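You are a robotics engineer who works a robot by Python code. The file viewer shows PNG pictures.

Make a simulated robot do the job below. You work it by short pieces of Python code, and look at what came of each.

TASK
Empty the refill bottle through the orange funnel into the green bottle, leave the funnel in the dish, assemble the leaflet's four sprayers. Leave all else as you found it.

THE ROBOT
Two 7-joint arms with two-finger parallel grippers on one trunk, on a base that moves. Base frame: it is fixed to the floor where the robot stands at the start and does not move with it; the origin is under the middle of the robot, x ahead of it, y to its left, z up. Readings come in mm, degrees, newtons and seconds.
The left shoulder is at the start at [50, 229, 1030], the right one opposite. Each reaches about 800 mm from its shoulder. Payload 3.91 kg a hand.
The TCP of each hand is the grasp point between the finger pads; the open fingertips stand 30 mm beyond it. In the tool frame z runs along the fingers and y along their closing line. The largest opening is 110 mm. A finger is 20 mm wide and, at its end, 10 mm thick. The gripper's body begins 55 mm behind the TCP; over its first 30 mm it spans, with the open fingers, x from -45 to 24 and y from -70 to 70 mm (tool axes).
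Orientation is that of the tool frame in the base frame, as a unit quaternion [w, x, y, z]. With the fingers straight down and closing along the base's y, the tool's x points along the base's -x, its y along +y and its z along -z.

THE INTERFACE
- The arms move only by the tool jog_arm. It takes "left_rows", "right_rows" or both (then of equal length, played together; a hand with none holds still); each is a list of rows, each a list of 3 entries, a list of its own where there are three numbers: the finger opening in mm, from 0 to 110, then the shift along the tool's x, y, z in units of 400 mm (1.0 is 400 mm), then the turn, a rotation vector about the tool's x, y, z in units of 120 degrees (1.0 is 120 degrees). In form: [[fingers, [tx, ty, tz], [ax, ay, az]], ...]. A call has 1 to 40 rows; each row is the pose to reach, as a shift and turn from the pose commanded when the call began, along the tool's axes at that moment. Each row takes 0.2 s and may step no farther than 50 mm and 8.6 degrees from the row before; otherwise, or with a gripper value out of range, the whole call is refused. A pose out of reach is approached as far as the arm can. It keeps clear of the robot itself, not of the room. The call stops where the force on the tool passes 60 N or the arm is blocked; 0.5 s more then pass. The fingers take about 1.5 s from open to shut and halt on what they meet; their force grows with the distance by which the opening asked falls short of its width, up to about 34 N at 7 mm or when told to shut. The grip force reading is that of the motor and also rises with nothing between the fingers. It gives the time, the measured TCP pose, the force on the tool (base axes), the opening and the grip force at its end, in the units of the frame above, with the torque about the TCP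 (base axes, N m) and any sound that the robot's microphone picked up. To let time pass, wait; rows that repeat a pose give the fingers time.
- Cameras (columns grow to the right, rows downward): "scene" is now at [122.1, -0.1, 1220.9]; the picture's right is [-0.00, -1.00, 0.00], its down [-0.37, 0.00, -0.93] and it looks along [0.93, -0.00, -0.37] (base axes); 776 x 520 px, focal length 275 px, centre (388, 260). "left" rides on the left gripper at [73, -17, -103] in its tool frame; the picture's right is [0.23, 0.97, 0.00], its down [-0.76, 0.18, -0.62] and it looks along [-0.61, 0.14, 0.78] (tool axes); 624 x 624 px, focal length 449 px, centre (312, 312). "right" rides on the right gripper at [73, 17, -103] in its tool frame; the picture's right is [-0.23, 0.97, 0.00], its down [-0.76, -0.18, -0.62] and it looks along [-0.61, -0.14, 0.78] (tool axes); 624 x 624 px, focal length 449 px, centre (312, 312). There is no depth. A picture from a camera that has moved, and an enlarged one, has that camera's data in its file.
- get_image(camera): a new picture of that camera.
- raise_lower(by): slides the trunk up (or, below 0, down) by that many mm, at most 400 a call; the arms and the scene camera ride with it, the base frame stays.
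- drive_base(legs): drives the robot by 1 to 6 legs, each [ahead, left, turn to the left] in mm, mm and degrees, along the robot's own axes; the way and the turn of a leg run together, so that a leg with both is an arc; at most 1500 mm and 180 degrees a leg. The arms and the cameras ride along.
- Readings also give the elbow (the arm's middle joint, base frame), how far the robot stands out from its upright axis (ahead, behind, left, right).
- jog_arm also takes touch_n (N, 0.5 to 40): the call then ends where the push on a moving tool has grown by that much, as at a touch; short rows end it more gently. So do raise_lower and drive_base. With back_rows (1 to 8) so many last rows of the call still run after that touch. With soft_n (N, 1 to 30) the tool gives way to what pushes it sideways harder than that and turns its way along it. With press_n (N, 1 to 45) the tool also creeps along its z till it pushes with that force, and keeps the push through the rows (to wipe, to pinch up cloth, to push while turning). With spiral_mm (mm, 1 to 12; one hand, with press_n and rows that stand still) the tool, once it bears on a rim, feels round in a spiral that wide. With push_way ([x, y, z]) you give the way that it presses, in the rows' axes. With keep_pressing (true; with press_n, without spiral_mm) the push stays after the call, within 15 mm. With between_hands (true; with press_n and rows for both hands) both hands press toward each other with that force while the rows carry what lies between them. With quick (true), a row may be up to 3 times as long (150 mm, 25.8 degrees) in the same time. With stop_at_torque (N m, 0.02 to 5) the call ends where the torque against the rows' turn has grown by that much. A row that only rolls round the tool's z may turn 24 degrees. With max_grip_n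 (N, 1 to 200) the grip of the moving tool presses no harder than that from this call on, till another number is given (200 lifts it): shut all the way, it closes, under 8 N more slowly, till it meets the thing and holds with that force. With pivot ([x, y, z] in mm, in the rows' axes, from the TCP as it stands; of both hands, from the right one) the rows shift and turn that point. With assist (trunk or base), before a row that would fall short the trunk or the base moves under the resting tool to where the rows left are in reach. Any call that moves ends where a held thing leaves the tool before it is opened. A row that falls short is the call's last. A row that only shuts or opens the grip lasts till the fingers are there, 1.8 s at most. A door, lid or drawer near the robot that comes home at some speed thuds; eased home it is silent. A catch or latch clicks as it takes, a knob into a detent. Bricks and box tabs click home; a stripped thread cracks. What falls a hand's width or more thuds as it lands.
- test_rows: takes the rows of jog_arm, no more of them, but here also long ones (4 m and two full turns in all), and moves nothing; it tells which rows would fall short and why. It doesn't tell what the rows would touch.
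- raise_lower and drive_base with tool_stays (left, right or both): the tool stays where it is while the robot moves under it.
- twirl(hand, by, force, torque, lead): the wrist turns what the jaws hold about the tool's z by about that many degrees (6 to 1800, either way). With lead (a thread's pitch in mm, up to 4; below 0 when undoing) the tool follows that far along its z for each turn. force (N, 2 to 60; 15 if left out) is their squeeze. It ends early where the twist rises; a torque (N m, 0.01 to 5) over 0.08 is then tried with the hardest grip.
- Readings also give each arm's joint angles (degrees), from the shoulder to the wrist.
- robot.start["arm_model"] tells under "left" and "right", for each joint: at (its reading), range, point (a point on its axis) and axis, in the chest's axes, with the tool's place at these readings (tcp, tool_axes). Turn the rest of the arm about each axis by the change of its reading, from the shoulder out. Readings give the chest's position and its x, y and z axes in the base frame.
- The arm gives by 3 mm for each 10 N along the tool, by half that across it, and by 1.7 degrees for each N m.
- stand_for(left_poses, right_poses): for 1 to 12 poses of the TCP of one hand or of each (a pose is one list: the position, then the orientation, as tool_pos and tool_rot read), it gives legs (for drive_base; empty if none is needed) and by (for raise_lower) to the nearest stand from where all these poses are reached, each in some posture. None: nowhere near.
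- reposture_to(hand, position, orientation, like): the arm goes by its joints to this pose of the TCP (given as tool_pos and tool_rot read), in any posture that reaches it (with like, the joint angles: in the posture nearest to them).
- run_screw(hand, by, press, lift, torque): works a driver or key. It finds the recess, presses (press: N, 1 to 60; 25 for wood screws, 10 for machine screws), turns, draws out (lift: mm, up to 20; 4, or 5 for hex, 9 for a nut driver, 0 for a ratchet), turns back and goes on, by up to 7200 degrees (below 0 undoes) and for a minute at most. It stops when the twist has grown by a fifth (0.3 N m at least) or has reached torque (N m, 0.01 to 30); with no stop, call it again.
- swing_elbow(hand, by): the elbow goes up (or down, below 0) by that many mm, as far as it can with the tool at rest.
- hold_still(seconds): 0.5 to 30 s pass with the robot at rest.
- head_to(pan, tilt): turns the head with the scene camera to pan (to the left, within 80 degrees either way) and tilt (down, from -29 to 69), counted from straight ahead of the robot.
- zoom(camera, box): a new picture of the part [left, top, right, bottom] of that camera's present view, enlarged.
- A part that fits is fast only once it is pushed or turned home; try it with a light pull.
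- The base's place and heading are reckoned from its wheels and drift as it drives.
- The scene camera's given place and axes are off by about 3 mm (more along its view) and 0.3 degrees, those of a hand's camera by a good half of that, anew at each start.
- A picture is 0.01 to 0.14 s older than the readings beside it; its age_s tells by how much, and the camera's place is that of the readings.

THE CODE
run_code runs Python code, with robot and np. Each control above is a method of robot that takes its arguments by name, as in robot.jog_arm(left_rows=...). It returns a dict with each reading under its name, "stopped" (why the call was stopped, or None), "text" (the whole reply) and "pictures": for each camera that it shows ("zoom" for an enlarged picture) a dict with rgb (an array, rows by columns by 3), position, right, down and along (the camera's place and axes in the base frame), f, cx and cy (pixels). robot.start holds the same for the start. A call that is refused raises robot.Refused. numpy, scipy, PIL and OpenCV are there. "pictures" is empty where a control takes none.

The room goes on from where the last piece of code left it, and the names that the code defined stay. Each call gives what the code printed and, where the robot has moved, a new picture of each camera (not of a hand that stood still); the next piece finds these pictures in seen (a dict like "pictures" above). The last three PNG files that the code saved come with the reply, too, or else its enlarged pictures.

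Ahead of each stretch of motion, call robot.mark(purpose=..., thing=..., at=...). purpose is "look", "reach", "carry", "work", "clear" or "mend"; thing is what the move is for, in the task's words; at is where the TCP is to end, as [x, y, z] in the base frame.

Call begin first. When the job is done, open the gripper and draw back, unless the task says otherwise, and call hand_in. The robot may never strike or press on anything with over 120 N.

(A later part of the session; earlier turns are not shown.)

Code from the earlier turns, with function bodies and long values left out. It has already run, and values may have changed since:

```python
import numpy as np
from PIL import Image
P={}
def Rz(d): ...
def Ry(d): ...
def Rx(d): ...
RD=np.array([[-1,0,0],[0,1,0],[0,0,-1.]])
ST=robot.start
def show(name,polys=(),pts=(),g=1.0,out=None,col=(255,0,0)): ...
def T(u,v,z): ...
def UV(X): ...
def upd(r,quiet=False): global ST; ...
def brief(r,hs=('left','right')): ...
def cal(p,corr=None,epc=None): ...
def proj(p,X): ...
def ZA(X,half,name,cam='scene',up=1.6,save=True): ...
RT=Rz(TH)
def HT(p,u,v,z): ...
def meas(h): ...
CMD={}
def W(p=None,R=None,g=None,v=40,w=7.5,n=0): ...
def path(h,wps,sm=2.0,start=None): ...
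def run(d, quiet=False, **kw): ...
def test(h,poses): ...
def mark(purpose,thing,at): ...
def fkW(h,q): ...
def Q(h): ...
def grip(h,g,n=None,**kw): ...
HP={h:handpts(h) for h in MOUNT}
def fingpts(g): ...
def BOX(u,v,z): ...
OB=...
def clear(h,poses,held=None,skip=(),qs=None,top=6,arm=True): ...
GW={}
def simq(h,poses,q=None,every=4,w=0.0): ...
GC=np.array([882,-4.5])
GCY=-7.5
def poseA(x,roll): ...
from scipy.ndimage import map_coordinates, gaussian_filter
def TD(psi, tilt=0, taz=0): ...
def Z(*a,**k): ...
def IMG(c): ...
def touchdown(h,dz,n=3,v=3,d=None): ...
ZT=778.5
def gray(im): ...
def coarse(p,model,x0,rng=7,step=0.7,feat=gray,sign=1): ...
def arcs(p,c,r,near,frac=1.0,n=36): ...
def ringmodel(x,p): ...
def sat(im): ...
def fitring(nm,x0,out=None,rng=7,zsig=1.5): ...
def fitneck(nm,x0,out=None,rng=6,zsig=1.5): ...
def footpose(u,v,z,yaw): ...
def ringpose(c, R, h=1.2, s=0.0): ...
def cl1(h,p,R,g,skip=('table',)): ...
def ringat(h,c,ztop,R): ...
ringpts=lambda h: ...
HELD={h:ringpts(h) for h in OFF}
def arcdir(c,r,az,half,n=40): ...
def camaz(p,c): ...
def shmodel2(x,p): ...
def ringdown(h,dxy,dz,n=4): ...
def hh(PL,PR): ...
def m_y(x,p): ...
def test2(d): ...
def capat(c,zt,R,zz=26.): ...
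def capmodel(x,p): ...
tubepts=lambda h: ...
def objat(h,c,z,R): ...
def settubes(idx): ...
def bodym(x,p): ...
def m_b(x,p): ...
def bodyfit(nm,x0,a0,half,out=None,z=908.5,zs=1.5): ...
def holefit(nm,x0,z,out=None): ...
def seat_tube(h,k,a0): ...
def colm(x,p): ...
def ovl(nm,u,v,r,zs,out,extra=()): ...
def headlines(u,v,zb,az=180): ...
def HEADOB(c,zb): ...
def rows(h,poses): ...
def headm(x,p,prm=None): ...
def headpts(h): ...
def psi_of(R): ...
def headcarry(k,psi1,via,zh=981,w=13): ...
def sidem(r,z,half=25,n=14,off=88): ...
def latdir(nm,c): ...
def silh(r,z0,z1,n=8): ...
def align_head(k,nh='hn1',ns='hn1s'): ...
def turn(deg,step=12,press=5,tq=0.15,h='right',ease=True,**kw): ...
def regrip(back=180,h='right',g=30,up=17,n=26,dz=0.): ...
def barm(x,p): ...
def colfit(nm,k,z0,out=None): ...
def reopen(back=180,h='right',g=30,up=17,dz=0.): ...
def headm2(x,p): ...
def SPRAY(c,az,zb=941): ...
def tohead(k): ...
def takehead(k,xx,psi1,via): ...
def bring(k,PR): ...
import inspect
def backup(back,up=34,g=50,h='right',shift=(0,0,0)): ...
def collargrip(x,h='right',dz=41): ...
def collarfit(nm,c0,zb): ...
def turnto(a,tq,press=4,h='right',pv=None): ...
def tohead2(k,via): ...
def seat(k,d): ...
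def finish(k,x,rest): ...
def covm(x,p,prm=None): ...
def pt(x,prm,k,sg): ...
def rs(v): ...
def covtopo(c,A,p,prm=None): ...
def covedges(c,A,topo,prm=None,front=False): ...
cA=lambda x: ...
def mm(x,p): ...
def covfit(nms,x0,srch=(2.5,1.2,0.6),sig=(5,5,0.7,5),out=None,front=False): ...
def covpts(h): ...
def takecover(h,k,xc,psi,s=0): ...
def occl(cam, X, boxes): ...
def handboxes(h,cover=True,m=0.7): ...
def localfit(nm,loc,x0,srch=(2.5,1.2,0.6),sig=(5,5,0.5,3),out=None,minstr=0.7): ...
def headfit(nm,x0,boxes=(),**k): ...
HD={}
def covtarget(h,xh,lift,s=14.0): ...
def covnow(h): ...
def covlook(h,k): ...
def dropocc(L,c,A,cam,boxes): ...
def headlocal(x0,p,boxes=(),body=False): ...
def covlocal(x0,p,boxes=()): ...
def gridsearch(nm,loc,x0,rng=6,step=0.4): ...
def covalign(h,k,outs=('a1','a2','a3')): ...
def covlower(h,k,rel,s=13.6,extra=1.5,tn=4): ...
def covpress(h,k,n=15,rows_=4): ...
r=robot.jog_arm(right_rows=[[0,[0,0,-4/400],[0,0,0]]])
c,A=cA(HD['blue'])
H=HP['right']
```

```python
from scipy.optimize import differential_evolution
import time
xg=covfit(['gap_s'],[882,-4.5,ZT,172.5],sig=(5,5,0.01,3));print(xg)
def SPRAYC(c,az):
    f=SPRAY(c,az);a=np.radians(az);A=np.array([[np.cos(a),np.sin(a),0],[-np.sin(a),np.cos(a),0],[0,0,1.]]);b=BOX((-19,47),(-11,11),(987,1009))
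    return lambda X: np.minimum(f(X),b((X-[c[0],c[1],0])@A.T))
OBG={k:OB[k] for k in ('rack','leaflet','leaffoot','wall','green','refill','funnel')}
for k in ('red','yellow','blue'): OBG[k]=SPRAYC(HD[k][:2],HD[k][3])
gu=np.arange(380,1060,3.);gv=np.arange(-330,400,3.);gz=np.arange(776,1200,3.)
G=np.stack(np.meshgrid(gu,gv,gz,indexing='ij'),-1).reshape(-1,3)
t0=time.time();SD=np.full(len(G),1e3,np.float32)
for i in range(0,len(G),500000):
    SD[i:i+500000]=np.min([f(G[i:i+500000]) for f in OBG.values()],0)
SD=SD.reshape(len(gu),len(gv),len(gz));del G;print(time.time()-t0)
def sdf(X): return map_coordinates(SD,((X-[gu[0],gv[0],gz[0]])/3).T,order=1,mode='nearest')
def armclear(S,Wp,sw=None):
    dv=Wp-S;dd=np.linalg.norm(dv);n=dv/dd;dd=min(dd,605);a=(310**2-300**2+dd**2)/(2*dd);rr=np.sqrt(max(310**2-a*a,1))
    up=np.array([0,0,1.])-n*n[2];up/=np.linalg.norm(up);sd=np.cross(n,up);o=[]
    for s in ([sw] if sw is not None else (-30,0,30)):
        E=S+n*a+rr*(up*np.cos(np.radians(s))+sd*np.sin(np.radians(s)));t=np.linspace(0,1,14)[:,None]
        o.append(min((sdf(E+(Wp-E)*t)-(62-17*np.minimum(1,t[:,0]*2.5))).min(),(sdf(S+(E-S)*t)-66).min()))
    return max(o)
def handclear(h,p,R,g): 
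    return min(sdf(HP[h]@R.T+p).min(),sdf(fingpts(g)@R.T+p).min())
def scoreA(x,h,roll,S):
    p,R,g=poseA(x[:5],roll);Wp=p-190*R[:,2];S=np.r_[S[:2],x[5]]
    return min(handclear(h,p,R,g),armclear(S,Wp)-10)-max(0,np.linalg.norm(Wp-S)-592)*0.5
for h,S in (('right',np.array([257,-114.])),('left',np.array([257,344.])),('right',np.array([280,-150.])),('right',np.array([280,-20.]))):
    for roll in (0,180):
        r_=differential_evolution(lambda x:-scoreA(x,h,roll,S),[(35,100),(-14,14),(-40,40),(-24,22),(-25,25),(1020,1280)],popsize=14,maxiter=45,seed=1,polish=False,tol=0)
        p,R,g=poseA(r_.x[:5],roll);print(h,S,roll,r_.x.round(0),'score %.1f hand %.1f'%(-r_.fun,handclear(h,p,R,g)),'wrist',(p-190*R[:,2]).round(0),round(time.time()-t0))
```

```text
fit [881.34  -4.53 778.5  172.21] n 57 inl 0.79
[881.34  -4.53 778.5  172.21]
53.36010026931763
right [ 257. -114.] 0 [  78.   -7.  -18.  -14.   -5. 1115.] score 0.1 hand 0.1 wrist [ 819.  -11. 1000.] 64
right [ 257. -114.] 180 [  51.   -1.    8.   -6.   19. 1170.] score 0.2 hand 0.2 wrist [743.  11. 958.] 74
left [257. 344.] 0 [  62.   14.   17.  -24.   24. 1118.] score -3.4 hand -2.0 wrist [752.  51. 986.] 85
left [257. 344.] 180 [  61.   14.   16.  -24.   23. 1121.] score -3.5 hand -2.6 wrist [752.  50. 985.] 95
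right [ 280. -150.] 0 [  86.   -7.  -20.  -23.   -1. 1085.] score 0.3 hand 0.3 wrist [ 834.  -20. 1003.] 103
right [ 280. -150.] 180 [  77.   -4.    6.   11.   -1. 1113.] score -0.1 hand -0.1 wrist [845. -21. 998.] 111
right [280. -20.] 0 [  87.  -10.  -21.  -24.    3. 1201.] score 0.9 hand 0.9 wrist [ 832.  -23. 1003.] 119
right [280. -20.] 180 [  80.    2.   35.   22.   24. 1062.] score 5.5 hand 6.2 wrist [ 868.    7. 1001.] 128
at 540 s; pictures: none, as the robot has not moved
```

```python
t0=time.time();GC=np.array([880.5,-4.5]);GCY=-7.8
HS={h:HP[h][::2] for h in HP}
def poseA2(x,roll):
    beta,lam,yaw,s,off=x
    R=Rz(GCY+yaw)@Rx(-lam)@Ry(-(90-beta))@RD@Rz(roll);c=np.r_[GC,0]+Rz(GCY)@[s,0,0]+Rz(GCY+yaw)@[0,off,ZT+9];p=c-22*R[:,2]
    th=np.radians(abs(yaw));g=(21.4+20*np.sin(th))/np.cos(th)+2*abs(off)+11
    F=fingpts(g)@R.T+p;dz=max(0,ZT+1.5-F[:,2].min());n=len(F)//2;hi=max(F[:n,2].min(),F[n:,2].min())+dz-ZT
    return p+[0,0,dz],R,g,hi
def scoreA2(x,h,roll,S):
    p,R,g,hi=poseA2(x[:5],roll);Wp=p-190*R[:,2];S=np.r_[S[:2],x[5]]
    F=fingpts(g)@R.T+p
    return min(sdf(HS[h]@R.T+p).min(),sdf(F).min()+5,armclear(S,Wp)-10)-max(0,np.linalg.norm(Wp-S)-592)*0.5-max(0,hi-11)*2-max(0,g-108)
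def stand(h,u0,v0,th): return np.array([u0,v0])+(Rz(th)@[50,229 if h=='left' else -229,0])[:2]
for h,st in (('right',(207,115,0)),('right',(230,115,0)),('right',(215,115,25)),('left',(215,0,-30))):
    S=stand(h,*st)
    for roll in (0,180):
        r_=differential_evolution(lambda x:-scoreA2(x,h,roll,S),[(55,110),(-16,16),(-55,55),(-24,22),(-25,25),(1020,1280)],popsize=16,maxiter=50,seed=2,polish=False,tol=0)
        p,R,g,hi=poseA2(r_.x[:5],roll);print(h,st,roll,r_.x.round(0),'score %.1f hand %.1f g %.0f hi %.0f'%(-r_.fun,handclear(h,p,R,g),g,hi),'wrist',(p-190*R[:,2]).round(0),round(time.time()-t0))
```

```text
right (207, 115, 0) 0 [  57.    3.   12.  -18.  -10. 1174.] score 0.6 hand -1.9 g 58 hi 5 wrist [748. -13. 972.] 11
right (207, 115, 0) 180 [  59.    0.    8.  -13.   -9. 1140.] score 0.6 hand -1.8 g 53 hi 2 wrist [759. -10. 974.] 21
right (230, 115, 0) 0 [  83.   -3.  -18.  -14.  -13. 1035.] score 1.0 hand -1.7 g 66 hi 5 wrist [ 832.  -13. 1001.] 29
right (230, 115, 0) 180 [  79.   -1.  -11.   16.   -9. 1066.] score 1.0 hand -1.2 g 54 hi 2 wrist [855.  -4. 998.] 38
right (215, 115, 25) 0 [  83.    5.  -45.   11.   23. 1116.] score 19.5 hand 12.8 g 107 hi 11 wrist [ 907.   40. 1004.] 47
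right (215, 115, 25) 180 [  77.    5.  -37.   22.   25. 1183.] score 19.6 hand 14.6 g 103 hi 11 wrist [ 897.   57. 1001.] 57
left (215, 0, -30) 0 [ 104.    9.   32.    9.   -0. 1121.] score 19.9 hand 15.1 g 49 hi 11 wrist [923.  46. 999.] 65
left (215, 0, -30) 180 [  95.    7.   39.   17.    7. 1153.] score 15.8 hand 10.9 g 68 hi 11 wrist [ 897.   31. 1004.] 75
at 540 s; pictures: none, as the robot has not moved
```

```python
t0=time.time()
def poseD(x,du=0):
    az,beta,roll,g,s=x;R=Rz(az)@Ry(-(90-beta))@RD@Rz(roll);FP=fingpts(g)@R.T;n=len(FP)//2
    a,b=FP[:n],FP[n:];cands=[]
    lo=lambda F:F[F[:,2]<F[:,2].min()+1.5].mean(0)
    la,lb=lo(a),lo(b)
    if g<8: c=lo(FP)
    else: c=la if la[0]>lb[0] else lb
    top=np.interp(s,[-32.6,3.8,32.6],[15.9,20.8,17]);t=np.r_[GC,ZT+top]+Rz(GCY)@[s+du,0,0];p=t-c
    return p,R,g,(FP[:,2]+p[2]).min()-ZT
def scoreD(x,h,S,du=0):
    p,R,g,low=poseD(x[:5],du);Wp=p-190*R[:,2];S=np.r_[S[:2],x[5]]
    return min(sdf(HS[h]@R.T+p).min(),sdf(fingpts(g)@R.T+p).min()+5,armclear(S,Wp)-10)-max(0,np.linalg.norm(Wp-S)-592)*0.5-max(0,4-low)*2
S=stand('right',207,115,0)
for gb in ((0,0.1),(8,110)):
    for rb in ((30,150),(-150,-30),(-30,30),(150,210)):
        r_=differential_evolution(lambda x:-scoreD(x,'right',S),[(-60,80),(35,95),rb,gb,(-25,0),(1050,1280)],popsize=14,maxiter=45,seed=2,polish=False,tol=0)
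        p,R,g,low=poseD(r_.x[:5]);print(r_.x.round(0),'score %.1f hand %.1f low %.0f'%(-r_.fun,handclear('right',p,R,g),low),'wrist',(p-190*R[:,2]).round(0),round(time.time()-t0))
```

```text
[   9.   45.   90.    0.   -6. 1202.] score 12.8 hand 11.5 low 19 wrist [728. -27. 961.] 7
[  40.   51.  -70.    0.  -25. 1212.] score 13.0 hand 10.0 low 16 wrist [756. -81. 975.] 15
[  19.   48.  -18.    0.  -25. 1178.] score 8.6 hand 4.5 low 16 wrist [727. -49. 968.] 24
[  23.   49.  162.    0.  -25. 1189.] score 6.5 hand 5.5 low 16 wrist [733. -57. 969.] 33
[  11.   53.   97.    9.  -24. 1177.] score 13.3 hand 13.3 low 5 wrist [724. -27. 969.] 40
[  65.   83.  -54.  109.  -20. 1142.] score 15.7 hand 15.4 low 6 wrist [ 798.  -51. 1009.] 47
[  62.   58.  -10.  109.  -23. 1216.] score 13.2 hand 8.5 low 6 wrist [748. -78. 981.] 55
[  57.   50.  196.   91.  -25. 1211.] score 12.8 hand 7.9 low 16 wrist [748. -78. 979.] 63
at 540 s; pictures: none, as the robot has not moved
```

```python
p=IMG('left');P['lf']=p;show('lf',[],g=0.6,out='t1')
print([ (k,P[k].get('cam'),P[k].get('ep')) for k in P][:400])
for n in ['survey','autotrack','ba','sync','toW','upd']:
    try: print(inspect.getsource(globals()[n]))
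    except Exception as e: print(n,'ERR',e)
```

```text
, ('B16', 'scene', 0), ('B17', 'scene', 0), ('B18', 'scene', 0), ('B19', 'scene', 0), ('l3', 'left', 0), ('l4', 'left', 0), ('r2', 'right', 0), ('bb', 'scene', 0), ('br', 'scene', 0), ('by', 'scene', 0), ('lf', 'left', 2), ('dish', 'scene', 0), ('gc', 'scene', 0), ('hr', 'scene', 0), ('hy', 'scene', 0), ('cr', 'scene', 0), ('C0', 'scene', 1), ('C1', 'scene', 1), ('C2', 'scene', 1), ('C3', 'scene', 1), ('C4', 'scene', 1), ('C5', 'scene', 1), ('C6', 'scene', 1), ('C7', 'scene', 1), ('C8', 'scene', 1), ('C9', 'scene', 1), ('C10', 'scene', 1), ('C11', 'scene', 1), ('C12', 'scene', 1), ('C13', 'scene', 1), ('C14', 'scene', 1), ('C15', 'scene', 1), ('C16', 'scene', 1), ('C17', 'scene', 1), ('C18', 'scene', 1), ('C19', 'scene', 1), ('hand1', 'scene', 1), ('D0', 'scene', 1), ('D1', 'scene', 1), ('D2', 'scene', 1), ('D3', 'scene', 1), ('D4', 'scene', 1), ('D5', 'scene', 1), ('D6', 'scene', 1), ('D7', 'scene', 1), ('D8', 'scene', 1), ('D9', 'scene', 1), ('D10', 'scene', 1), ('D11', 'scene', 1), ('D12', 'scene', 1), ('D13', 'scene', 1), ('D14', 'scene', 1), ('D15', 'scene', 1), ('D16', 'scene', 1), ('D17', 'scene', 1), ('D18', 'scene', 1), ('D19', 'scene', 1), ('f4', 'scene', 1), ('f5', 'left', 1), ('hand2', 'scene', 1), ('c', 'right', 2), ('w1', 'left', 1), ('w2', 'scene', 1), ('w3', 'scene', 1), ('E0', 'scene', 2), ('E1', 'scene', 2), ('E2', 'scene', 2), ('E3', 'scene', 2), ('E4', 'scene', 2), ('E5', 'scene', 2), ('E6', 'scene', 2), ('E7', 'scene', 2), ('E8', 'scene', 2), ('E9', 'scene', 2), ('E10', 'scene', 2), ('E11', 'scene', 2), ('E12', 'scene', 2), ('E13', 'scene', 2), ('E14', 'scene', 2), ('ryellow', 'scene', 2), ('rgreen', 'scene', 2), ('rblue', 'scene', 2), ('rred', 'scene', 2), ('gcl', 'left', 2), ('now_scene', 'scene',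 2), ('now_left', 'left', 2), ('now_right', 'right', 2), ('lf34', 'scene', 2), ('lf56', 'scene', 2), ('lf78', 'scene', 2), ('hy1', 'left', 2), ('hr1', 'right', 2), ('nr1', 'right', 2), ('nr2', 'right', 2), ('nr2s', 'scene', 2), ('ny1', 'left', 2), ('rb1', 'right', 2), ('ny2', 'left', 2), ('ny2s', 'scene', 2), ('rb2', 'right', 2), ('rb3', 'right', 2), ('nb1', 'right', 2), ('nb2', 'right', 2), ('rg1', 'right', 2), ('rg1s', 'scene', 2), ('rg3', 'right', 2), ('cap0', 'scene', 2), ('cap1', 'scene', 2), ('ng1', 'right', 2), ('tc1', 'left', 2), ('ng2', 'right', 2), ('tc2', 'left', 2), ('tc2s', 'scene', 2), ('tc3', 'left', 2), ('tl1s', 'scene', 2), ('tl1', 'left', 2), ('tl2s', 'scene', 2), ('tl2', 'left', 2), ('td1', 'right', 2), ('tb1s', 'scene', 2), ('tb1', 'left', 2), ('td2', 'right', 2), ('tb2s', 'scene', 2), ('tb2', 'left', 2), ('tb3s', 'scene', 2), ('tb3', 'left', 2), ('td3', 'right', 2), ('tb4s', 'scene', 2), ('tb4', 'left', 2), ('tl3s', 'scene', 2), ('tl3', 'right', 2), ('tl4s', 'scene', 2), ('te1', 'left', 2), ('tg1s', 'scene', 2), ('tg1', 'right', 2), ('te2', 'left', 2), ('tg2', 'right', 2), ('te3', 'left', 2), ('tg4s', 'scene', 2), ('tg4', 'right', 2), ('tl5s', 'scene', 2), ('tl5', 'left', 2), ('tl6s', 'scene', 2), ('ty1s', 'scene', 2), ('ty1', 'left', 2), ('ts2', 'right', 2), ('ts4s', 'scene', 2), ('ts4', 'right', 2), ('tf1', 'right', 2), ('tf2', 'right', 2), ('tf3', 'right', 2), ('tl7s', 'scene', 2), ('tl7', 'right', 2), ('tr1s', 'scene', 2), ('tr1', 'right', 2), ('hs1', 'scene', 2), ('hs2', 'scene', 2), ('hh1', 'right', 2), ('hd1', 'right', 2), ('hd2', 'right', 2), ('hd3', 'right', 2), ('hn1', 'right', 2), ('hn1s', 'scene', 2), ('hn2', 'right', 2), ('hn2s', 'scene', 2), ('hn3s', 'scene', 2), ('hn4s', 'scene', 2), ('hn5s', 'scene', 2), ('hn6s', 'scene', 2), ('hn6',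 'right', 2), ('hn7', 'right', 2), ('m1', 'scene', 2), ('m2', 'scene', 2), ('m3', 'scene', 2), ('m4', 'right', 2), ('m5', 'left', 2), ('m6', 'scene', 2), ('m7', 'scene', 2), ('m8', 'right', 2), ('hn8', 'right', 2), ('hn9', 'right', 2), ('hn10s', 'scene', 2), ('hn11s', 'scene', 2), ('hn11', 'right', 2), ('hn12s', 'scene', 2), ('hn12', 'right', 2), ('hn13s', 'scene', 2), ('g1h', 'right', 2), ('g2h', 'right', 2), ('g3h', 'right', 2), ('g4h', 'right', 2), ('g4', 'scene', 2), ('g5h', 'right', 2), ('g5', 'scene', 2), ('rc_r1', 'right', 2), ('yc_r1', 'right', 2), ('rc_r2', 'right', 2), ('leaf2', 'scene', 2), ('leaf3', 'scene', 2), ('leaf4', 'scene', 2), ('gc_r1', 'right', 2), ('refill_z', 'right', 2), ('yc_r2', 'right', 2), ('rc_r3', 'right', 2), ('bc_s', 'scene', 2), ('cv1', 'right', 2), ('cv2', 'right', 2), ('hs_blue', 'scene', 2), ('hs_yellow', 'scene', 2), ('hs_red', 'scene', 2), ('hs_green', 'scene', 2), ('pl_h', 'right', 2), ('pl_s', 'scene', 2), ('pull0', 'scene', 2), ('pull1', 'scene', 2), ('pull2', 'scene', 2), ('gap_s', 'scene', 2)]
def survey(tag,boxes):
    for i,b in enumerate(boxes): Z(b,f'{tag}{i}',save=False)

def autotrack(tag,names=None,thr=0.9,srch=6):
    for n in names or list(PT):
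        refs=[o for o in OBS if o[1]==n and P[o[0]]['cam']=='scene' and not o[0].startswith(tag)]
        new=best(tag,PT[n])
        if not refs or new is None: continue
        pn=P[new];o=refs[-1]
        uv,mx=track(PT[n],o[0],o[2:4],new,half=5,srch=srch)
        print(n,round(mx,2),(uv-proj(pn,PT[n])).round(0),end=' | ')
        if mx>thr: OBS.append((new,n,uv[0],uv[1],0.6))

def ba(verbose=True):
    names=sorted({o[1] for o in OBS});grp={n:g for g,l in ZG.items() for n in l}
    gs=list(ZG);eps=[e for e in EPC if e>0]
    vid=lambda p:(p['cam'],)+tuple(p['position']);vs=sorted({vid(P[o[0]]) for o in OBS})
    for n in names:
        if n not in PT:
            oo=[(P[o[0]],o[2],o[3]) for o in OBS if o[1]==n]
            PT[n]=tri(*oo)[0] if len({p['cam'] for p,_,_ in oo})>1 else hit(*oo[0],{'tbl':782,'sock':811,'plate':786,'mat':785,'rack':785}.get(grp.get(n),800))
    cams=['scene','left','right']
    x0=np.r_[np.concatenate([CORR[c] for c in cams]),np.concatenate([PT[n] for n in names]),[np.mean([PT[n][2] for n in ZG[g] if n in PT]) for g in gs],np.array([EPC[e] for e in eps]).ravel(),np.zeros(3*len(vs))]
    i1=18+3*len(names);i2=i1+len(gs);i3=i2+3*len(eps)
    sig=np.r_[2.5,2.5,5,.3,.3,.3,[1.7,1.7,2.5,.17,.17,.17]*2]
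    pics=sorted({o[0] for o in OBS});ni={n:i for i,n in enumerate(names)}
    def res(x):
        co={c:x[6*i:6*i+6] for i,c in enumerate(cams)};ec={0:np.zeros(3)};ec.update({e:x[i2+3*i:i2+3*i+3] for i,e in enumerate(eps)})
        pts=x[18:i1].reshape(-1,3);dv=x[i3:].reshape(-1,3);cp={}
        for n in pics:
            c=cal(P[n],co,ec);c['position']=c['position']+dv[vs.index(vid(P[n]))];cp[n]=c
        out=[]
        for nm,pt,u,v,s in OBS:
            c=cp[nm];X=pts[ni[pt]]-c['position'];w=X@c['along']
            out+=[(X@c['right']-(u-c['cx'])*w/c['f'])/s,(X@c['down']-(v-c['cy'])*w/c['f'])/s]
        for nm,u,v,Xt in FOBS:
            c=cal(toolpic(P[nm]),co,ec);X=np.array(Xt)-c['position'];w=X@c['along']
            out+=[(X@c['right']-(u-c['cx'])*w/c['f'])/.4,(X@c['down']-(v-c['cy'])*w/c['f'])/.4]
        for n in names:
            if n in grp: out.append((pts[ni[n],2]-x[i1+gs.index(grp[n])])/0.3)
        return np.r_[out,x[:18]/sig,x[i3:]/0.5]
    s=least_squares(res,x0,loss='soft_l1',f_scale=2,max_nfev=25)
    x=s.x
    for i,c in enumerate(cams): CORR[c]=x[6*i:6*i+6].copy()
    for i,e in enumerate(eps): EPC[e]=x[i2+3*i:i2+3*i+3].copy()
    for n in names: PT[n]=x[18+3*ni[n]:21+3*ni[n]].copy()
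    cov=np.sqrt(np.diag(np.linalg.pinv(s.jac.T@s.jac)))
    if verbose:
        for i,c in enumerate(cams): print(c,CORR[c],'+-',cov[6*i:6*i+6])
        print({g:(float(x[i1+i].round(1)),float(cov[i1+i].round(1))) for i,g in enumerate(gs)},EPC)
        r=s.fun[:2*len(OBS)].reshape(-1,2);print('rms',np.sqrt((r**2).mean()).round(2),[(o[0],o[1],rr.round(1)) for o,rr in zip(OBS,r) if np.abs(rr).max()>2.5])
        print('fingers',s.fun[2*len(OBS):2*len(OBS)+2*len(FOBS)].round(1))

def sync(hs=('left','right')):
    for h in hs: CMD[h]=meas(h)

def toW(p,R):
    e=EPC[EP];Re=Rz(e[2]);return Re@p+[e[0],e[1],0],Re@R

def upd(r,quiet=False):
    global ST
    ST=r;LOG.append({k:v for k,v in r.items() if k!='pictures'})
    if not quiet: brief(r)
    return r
at 543 s; pictures: t1.png
```

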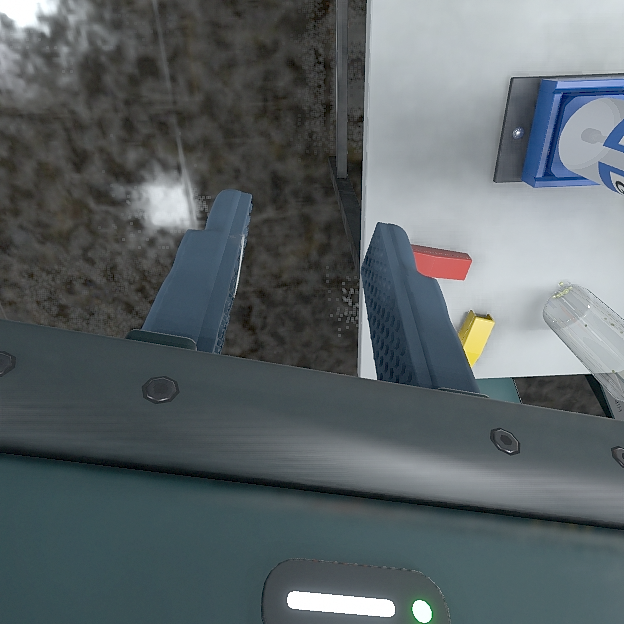

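```python
ks=[k for k in P if P[k].get('cam') in ('left','right')]
print(list(P)[:70])
c0=np.array(ST['chest position'])
sel=[]
for k in ks:
    c=cal(P[k]);X=T(300,115,600);w=(X-c['position'])@c['along']
    if w>0:
        uv=proj(P[k],X);H,Wd=P[k]['rgb'].shape[:2]
        if -100<uv[0]<Wd+100 and -100<uv[1]<H+100: sel.append((k,uv.round(0),UV(c['position']).round(0)))
print(sel)
st=robot.start
print(st['text'][:2500])
ims=[np.array(Image.fromarray(st['pictures'][c]['rgb']).resize((624,624))) for c in ('left','right')]
Image.fromarray(np.hstack(ims)).save('t1.png');Image.fromarray(st['pictures']['scene']['rgb']).save('t2.png')
```

```text
['l1', 'l2', 'r1', 'sa', 'sb', 'sc', 'sh', 'sr', 'wide', 'a', 'b', 'f1', 'f2', 'f3', 'g1', 'g2', 'g3', 'k1', 'k2', 'k3', 'k4', 'nb', 'nr', 'ng', 'ny', 't1', 't2', 't3', 'A0', 'A1', 'A2', 'A3', 'A4', 'A5', 'A6', 'A7', 'A8', 'A9', 'A10', 'A11', 'A12', 'A13', 'A14', 'A15', 'A16', 'A17', 'A18', 'A19', 'B0', 'B1', 'B2', 'B3', 'B4', 'B5', 'B6', 'B7', 'B8', 'B9', 'B10', 'B11', 'B12', 'B13', 'B14', 'B15', 'B16', 'B17', 'B18', 'B19', 'l3', 'l4']
[('lf', array([553., 336.]), array([ 698.,  491., 1161.])), ('now_left', array([672., 645.]), array([900., 306., 933.])), ('nr1', array([281., 808.]), array([ 703.,   29., 1118.])), ('nr2', array([273., 762.]), array([ 706.,   27., 1066.])), ('nb1', array([720., 824.]), array([ 705.,  275., 1117.])), ('nb2', array([758., 796.]), array([ 705.,  273., 1065.])), ('ng1', array([375., 891.]), array([ 698., -122., 1117.])), ('ng2', array([366., 875.]), array([ 697., -122., 1065.])), ('m4', array([-61., -52.]), array([ 635.,  101., 1119.])), ('m5', array([553., 336.]), array([ 698.,  491., 1161.])), ('hn11', array([-49., 925.]), array([ 698.,   56., 1121.])), ('hn12', array([ -6., 946.]), array([ 699.,   53.,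 1120.])), ('g5h', array([572., 812.]), array([ 694., -141., 1086.])), ('pl_h', array([1085.,  772.]), array([ 690.,  252., 1124.]))]
time_s: 0.0
left_tool_pos: [351.2, 346.6, 1088.7]
left_tool_rot: [0.001, -0.001, 1.0, 0.0]
left_contact_force: [-0.3, -0.4, -1.0]
left_torque: [-0.03, 0.01, 0.0]
left_finger_gap: 109.7
left_grip_force: 0.0
left_joint angles: [-6.2, 125.7, 30.0, 103.9, 130.2, -99.3, 29.1]
left_elbow: [90.2, 476.6, 1213.5]
right_tool_pos: [286.9, -345.0, 1004.4]
right_tool_rot: [0.0, 0.001, 1.0, 0.0]
right_contact_force: [-0.2, -0.4, -0.3]
right_torque: [0.02, -0.02, 0.03]
right_finger_gap: 110.0
right_grip_force: 0.1
right_joint angles: [13.1, 112.1, 11.6, 126.3, -57.6, 96.2, -142.2]
right_elbow: [43.9, -515.6, 1151.8]
trunk travel left (down, up): [-250.0, 253.0]
robot x, y, heading: [1.3, -3.5, 0.1]
stands out: [398.0, 295.0, 549.0, 588.0]
chest position: [0.8, -0.3, 1030.3]
chest axes: [[1.0, 0.0, 0.0], [0.0, 1.0, 0.0], [0.0, 0.0, 1.0]]
head pan, tilt: [0.0, 21.9]
at 543 s; pictures: t1.png, t2.png
```

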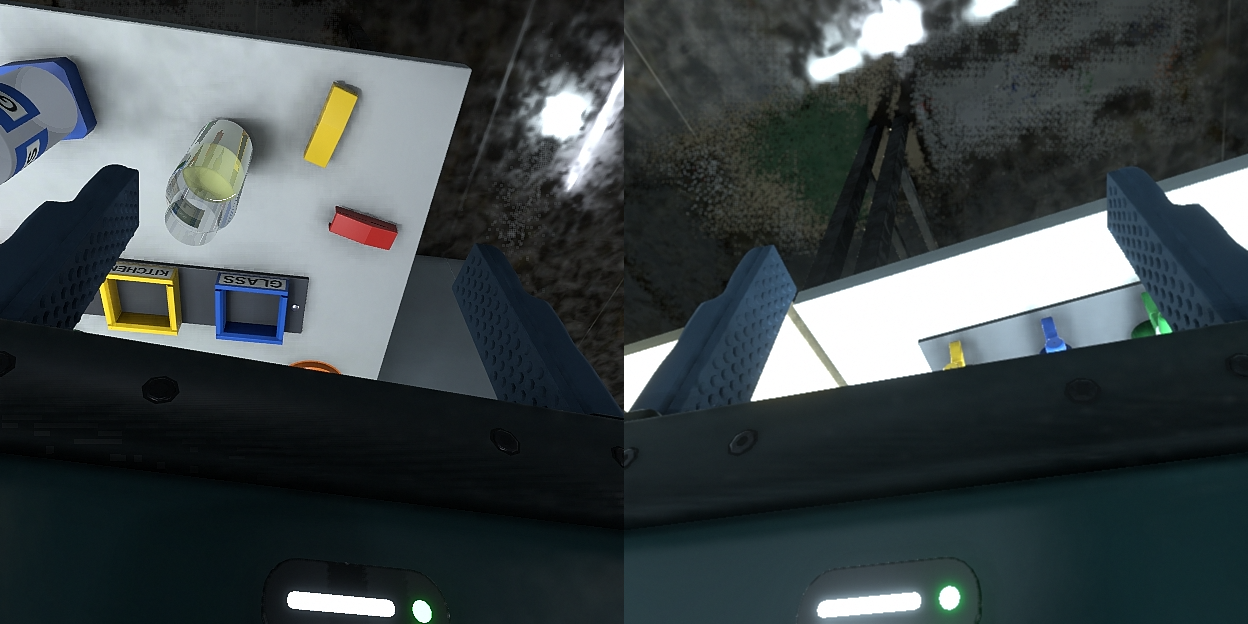

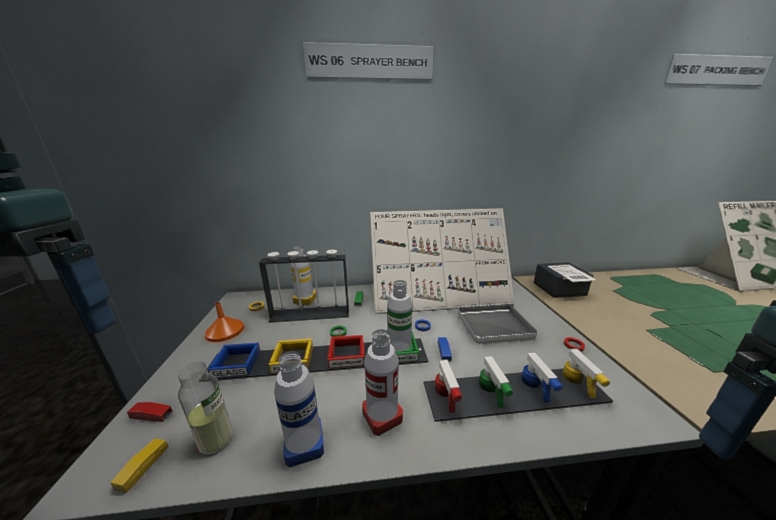

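```python
a=Z([440,330,624,440],'b_l','left');b=Z([300,260,624,380],'b_r','right')
show('b_l',[],g=0.5,out='t1');show('b_r',[],g=0.5,out='t2')
P['rf']=IMG('right')
for z in (50,150,300,500,700):
    print(z,[HT('lf',u,v,z).round(0)[:2] for u,v in ((478,380),(517,378),(588,376),(605,410))],[HT('rf',u,v,z).round(0)[:2] for u,v in ((525,312),(540,310),(620,300))])
```

```text
50 [array([-250.,  -48.]), array([-250., -175.]), array([-256., -407.]), array([-410., -509.])] [array([-307., -218.]), array([-309., -262.]), array([-320., -497.])]
150 [array([-165.,    0.]), array([-164., -115.]), array([-170., -326.]), array([-311., -419.])] [array([-215., -174.]), array([-216., -215.]), array([-227., -428.])]
300 [array([-37.,  73.]), array([-37., -25.]), array([ -41., -205.]), array([-161., -284.])] [array([ -76., -109.]), array([ -77., -143.]), array([ -86., -323.])]
500 [array([134., 170.]), array([134.,  95.]), array([130., -44.]), array([  38., -104.])] [array([109., -21.]), array([108., -48.]), array([ 101., -184.])]
700 [array([304., 267.]), array([305., 214.]), array([302., 118.]), array([238.,  75.])] [array([294.,  66.]), array([293.,  48.]), array([289., -45.])]
at 548 s; pictures: b_r.png, t1.png, t2.png
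```

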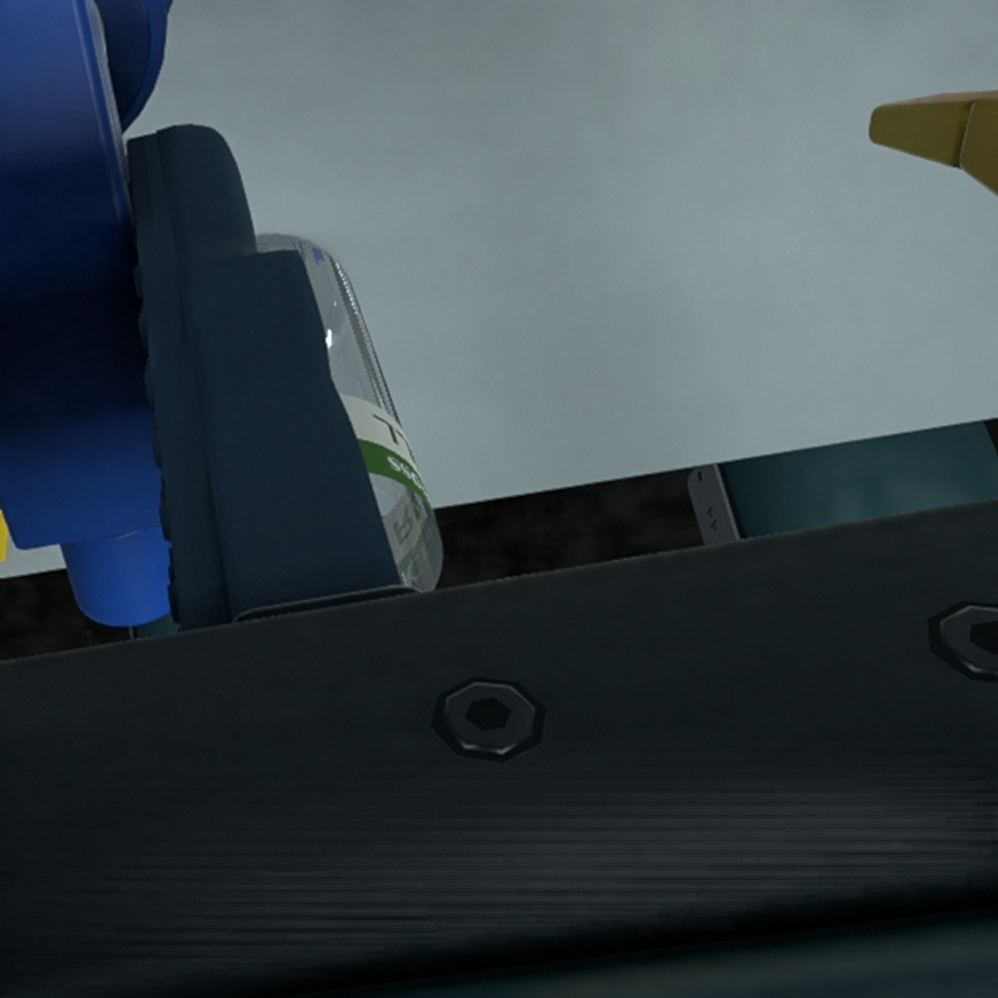

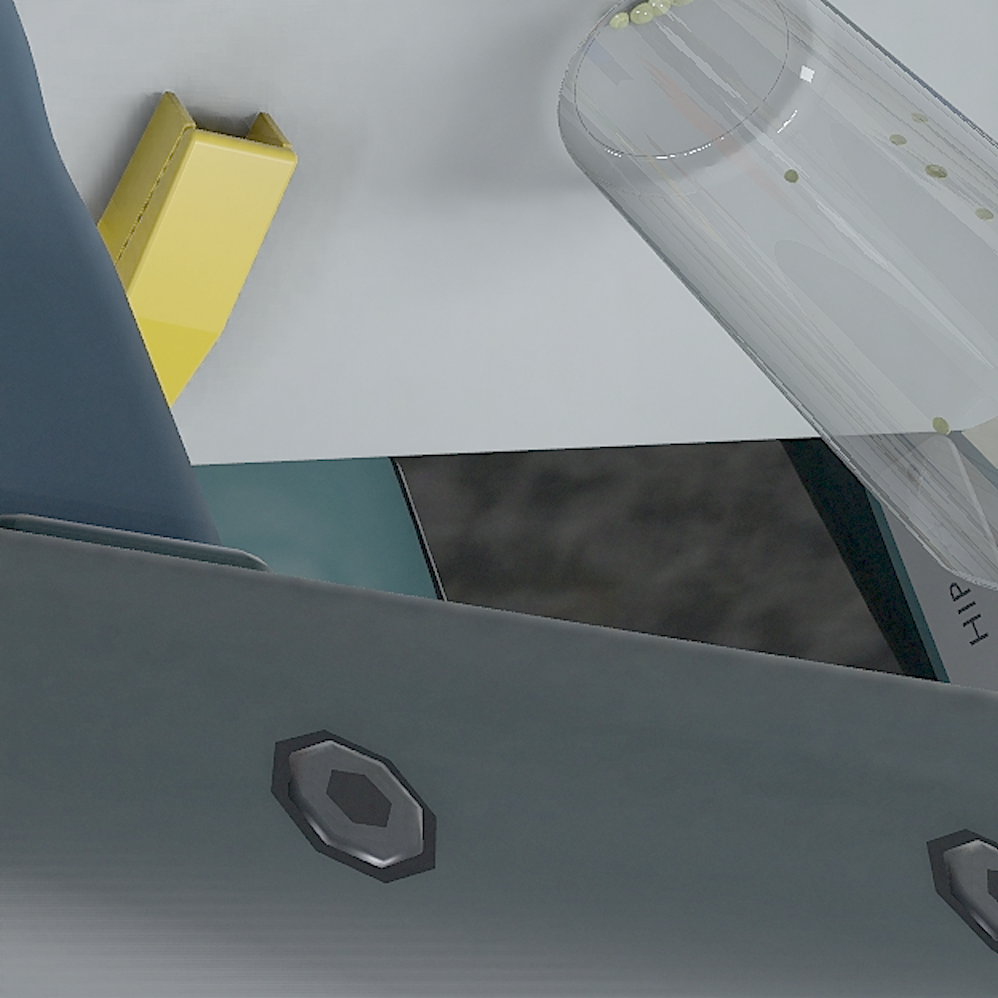

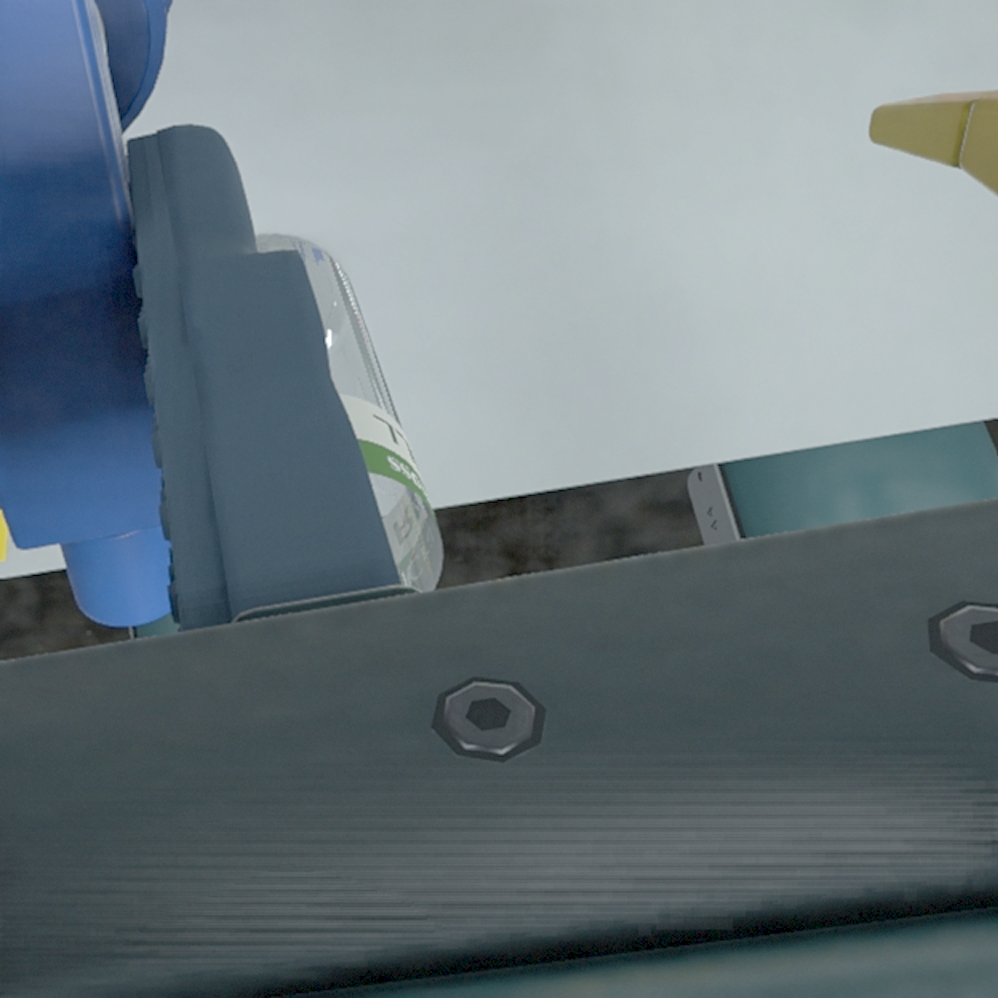

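```python
t0=time.time();S0=stand('right',207,115,0)
def poseP(x,roll):
    beta,lam,yaw,ov,off,hz=x
    R=Rz(GCY+yaw)@Rx(-lam)@Ry(-(90-beta))@RD@Rz(roll);th=np.radians(abs(yaw));g=(21.4+10*np.sin(th))/np.cos(th)+2*abs(off)+9
    e=Rz(GCY)[:,0];cs=[R@[sx*10,0,30] for sx in (1,-1)];lead=max(cs,key=lambda c:c@e)
    c=np.r_[GC,ZT+hz]+e*(-32.6+ov)+Rz(GCY+yaw)@[0,off,0];p=c-lead
    F=fingpts(g)@R.T+p;return p,R,g,F[:,2].min()-ZT
def scoreP(x,h,roll,S,ov):
    p,R,g,low=poseP(np.r_[x[:3],ov,x[3:5]],roll);Wp=p-190*R[:,2];S=np.r_[S[:2],x[5]]
    return min(sdf(HS[h]@R.T+p).min(),sdf(fingpts(g)@R.T+p).min()+5,armclear(S,Wp)-10)-max(0,np.linalg.norm(Wp-S)-592)*0.5-max(0,1.5-low)*2
for ov in (8,13):
  for roll in (0,180):
    for yb in ((-40,0),(0,45)):
        r_=differential_evolution(lambda x:-scoreP(x,'right',roll,S0,ov),[(30,95),(-12,12),yb,(-14,14),(3,13),(1100,1280)],popsize=14,maxiter=45,seed=2,polish=False,tol=0)
        x=r_.x;p,R,g,low=poseP(np.r_[x[:3],ov,x[3:5]],roll);print(ov,roll,x.round(0),'score %.1f hand %.1f g %.0f low %.0f'%(-r_.fun,handclear('right',p,R,g),g,low),'wrist',(p-190*R[:,2]).round(0),round(time.time()-t0))
```

```text
8 0 [  92.  -10.  -26.    1.   13. 1108.] score 1.5 hand -1.3 g 39 low 8 wrist [ 834.  -33. 1008.] 9
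8 0 [  56.   -0.   32.   -0.   13. 1239.] score 4.6 hand -0.4 g 40 low 2 wrist [737. -55. 969.] 16
8 180 [  90.  -10.  -25.   -9.   12. 1100.] score -1.1 hand -1.7 g 56 low 5 wrist [ 824.  -37. 1007.] 24
8 180 [  56.    0.   35.   -0.   13. 1227.] score 4.7 hand -0.3 g 43 low 2 wrist [740. -60. 969.] 31
13 0 [  90.  -12.  -36.  -14.   13. 1133.] score 2.3 hand -0.4 g 70 low 3 wrist [ 811.  -37. 1006.] 39
13 0 [  55.    0.   29.   -1.   13. 1234.] score 4.6 hand -0.4 g 42 low 1 wrist [736. -52. 966.] 46
13 180 [  89.   -9.  -20.   -7.   11. 1121.] score -1.2 hand -1.8 g 50 low 5 wrist [ 829.  -30. 1007.] 54
13 180 [  70.    0.    8.   -9.   12. 1213.] score 0.7 hand -1.9 g 49 low 5 wrist [778. -11. 994.] 61
at 548 s; pictures: none, as the robot has not moved
```

```python
t0=time.time()
def poseF(x,side,du=0,g=108,dv=0):
    # az: direction from the hand's middle to the far finger; t1: near finger lower; t2: lean about that direction; side +1: camera on the left
    az,t1,t2,s,e=x
    R=Rz(az)@Ry(-t1)@Rx(t2)@(RT.T@TD(90*side));ya=R[:,1]*np.sign(R[:,1]@Rz(az)[:,0])
    top=np.interp(s,[-32.6,3.8,32.6],[15.9,20.8,17]);t=np.r_[GC,ZT+top]+Rz(GCY)@[s,e,0]+[du,dv,0]
    p=t-R[:,2]*30-ya*(g/2+2)-[0,0,-7*abs(np.sin(np.radians(t2)))]
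    return p,R,g,(fingpts(g)@R.T+p)[:,2].min()-ZT
def scoreF(x,side):
    p,R,g,low=poseF(x,side);Wp=p-190*R[:,2];S=np.r_[S0,1213]
    return min(sdf(HS['right']@R.T+p).min(),sdf(fingpts(g)@R.T+p).min()+5,armclear(S,Wp)-10)-max(0,np.linalg.norm(Wp-S)-590)*0.5-max(0,4-low)*2
BF={}
for side in (1,-1):
    for sb in ((-26,-18),(-16,-8)):
        r_=differential_evolution(lambda x:-scoreF(x,side),[(-15,60),(3,9),(-20,20),sb,(-3,3)],popsize=14,maxiter=40,seed=2,polish=False,tol=0)
        x=r_.x;p,R,g,low=poseF(x,side);BF[side,sb]=x;print(side,x.round(1),'score %.1f hand %.1f low %.0f'%(-r_.fun,handclear('right',p,R,g),low),'tcp',p.round(0),'wrist',(p-190*R[:,2]).round(0),round(time.time()-t0))
        X=np.vstack([HP['right'],fingpts(g)]);print('   ',[(k,round(float(f(X@R.T+p).min())),X[f(X@R.T+p).argmin()].round(0)) for k,f in OBG.items() if f(X@R.T+p).min()<40])
```

```text
1 [ 40.2   6.1  -1.2 -26.   -3. ] score 15.5 hand 11.1 low 4 tcp [809. -41. 819.] wrist [ 791.  -51. 1008.] 5
    [('rack', 15, array([ 22.,  59., -55.])), ('leaflet', 11, array([-45.,  20., -60.])), ('leaffoot', 21, array([-10., -54.,  30.]))]
1 [ 41.8   6.6  -5.5 -15.9  -3. ] score 12.8 hand 8.1 low 4 tcp [818. -43. 821.] wrist [ 790.  -43. 1008.] 11
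    [('rack', 13, array([ 22.,  59., -55.])), ('leaflet', 8, array([-45.,  20., -60.])), ('leaffoot', 9, array([-10., -54.,  30.]))]
-1 [ 24.4   6.    3.5 -26.   -3. ] score 16.9 hand 16.1 low 4 tcp [802. -30. 820.] wrist [ 788.  -49. 1008.] 16
    [('rack', 16, array([-45., -20., -60.])), ('leaflet', 17, array([ 22., -43., -55.])), ('leaffoot', 38, array([ 10., -54.,  30.]))]
-1 [ 30.2   6.7  -1.1 -15.8  -2.9] score 15.6 hand 15.0 low 4 tcp [813. -35. 820.] wrist [ 792.  -43. 1009.] 21
    [('rack', 15, array([-45., -20., -60.])), ('leaflet', 16, array([ 22., -35., -55.])), ('leaffoot', 23, array([10., 54., 30.]))]
at 548 s; pictures: none, as the robot has not moved
```

```python
mark('clear','blue cover',CMD['right'][0]+[0,0,50])
r=robot.jog_arm(right_rows=[[0,[0,0,2.5/400],[0,0,0]],[0,[0,0,4.6/400],[0,0,0]]]);upd(r,True);CMD['right']=meas('right');brief(r,['right'])
grip('right',36);HELD['right']=None;GW['right']=0
for k in ('blue',): OB[k]=SPRAYC(HD[k][:2],HD[k][3])
XF=[28,6.5,0,-20,-1.5]
pF,RF,gF,low=poseF(XF,-1);print(pF,low,handclear('right',pF,RF,gF))
W2=lambda p,R:(RT@p,RT@R)
pr,Rr=CMD['right'];hv=pF+[-14,-8,36]
PR=path('right',[W(pr+[0,0,10],v=10),W(pr+[0,0,56],v=28),W(T(690,90,1080),R=TD(-25),g=70,v=46),W(T(765,-45,1060),R=RT@RF,g=108,v=42),W(T(*(hv+[-14,-8,70])),v=34),W(T(*hv),v=20)],sm=2.5)
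print(len(PR),[round(float(handclear('right',UV(p),RT.T@R,g))) for p,R,g in PR]);clear('right',PR[4:]);test('right',PR);simq('right',PR,w=0.05)
```

```text
t 548.4 stopped None ["right joints allow a turn about the tool's z of: [90.0, -250.0]"] chest [190.9, 136.1, 1214.2]
  right uvz [ 613.9  267.5 1022. ] F [0.1 0.2 1.9] M [ 0.04 -0.04  0.  ] gap 20.5 grip 34.0 q [87, -13, -87, 70, -93, 92, 81] elb [ 555.  -29. 1202.]
right world [ 617.   265.8 1020.3] err [ 1.1 -1.5 -1.8] ang 0.1
t 549.1 stopped None ["right joints allow a turn about the tool's z of: [90.0, -250.0]"] chest [191.0, 136.2, 1214.1]
  right uvz [ 614.8  265.9 1020.3] F [ 0.6 -0.1 -0.7] M [-0.01  0.02 -0.02] gap 35.5 grip 0.0 q [87, -13, -87, 70, -94, 92, 81] elb [ 555.  -29. 1202.]
[808.36 -30.99 819.56] 4.011768194005072 13.479999
22 [6, 6, 16, 31, 39, 40, 48, 44, 38, 45, 61, 68, 63, 60, 39, 32, 30, 29, 24, 22, 21, 20]
clear: [(20, 'hand-rack', 17), (26, 'fing-rack', 17), (27, 'fing-leaflet', 14), (31, 'hand-leaflet', 17), (38, 'fore-green', 17), (39, 'fing-blue', 0)] q end [  71.   22.  -88.   59. -104.   70.  100.]
test: every row is in reach
0 [ 616.  267. 1024.] [ 89. -13. -89.  69. -91.  91.  81.] elb [ 555.  -27. 1212.] e 0 0
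4 [ 636.  220. 1078.] [100.  -5. -92.  75. -79.  90.  85.] elb [ 559.  -70. 1267.] e 0 0
8 [ 703.   66. 1076.] [103.  19. -98.  84. -78.  86.  95.] elb [ 549. -196. 1277.] e 0 0
12 [ 760.  -34. 1053.] [ 100.   31. -100.   80.  -83.   81.  108.] elb [ 529. -255. 1257.] e 0 0
16 [780. -46. 934.] [  86.   29. -101.   72.  -91.   71.  107.] elb [ 537. -245. 1191.] e 0 0
20 [794. -39. 860.] [ 76.  22. -98.  60. -96.  66. 102.] elb [ 541. -215. 1142.] e 0 0
21 [794. -39. 856.] [ 76.  22. -98.  59. -96.  66. 101.] elb [ 541. -212. 1138.] e 0 0
at 550 s; pictures: scene, right
```

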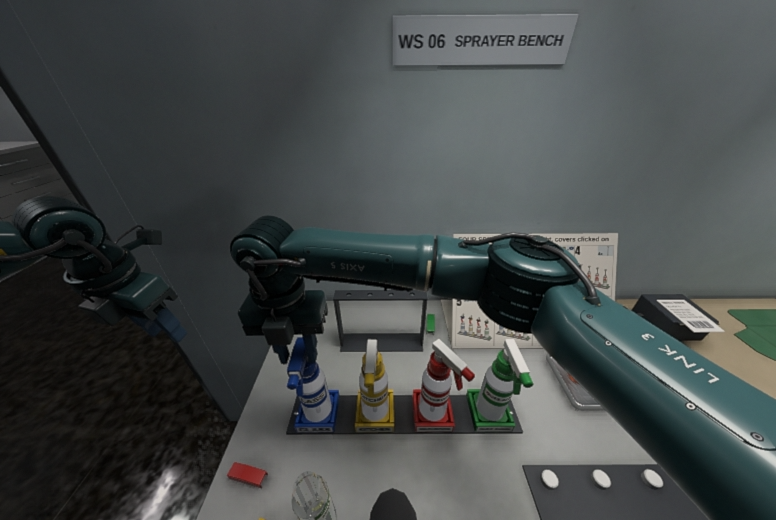

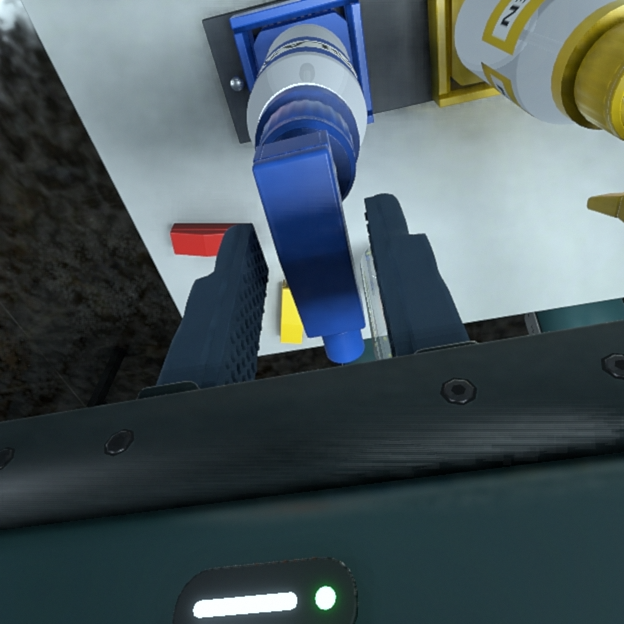

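```python
mark('reach','green cover',T(*pF))
r=run({'right':PR})
ZA(T(870,-4.5,800),75,'gv1','right');ZA(T(840,-15,860),110,'gv1s','scene')
E=[np.array([T(807,25.5,783),T(807,25.5,951),T(839,25.5,951),T(839,25.5,783)]),np.array([T(794,25.5,783),T(851,25.5,783)]),np.array([T(797,-51,776),T(957,-51,1042)]),np.array([T(798,-50,780),T(988,-50,780)])]
P['gv1f']=IMG('right');show('gv1f',E,out='t1');show('gv1s',E,out='t2')
xg=covfit(['gv1'],[GC[0],GC[1],ZT,172.2],sig=(5,5,0.01,3),out=['t3'])
```

```text
right world [793.8 -40.  854.8] err [-0.6 -1.  -0.7] ang 0.4
t 554.9 stopped None ["right joints allow a turn about the tool's z of: [70.0, -270.0]"] chest [191.0, 136.2, 1214.2]
  right uvz [792.2 -40.2 854.4] F [-0.9 -0.1 -0.8] M [ 0.01  0.03 -0.01] gap 107.9 grip 0.0 q [70, 23, -88, 60, -105, 70, 101] elb [ 530. -216. 1118.]
fit [880.27  -3.36 778.5  170.21] n 10 inl 0.70
at 557 s; pictures: scene, right, t1.png, t2.png, t3.png
```

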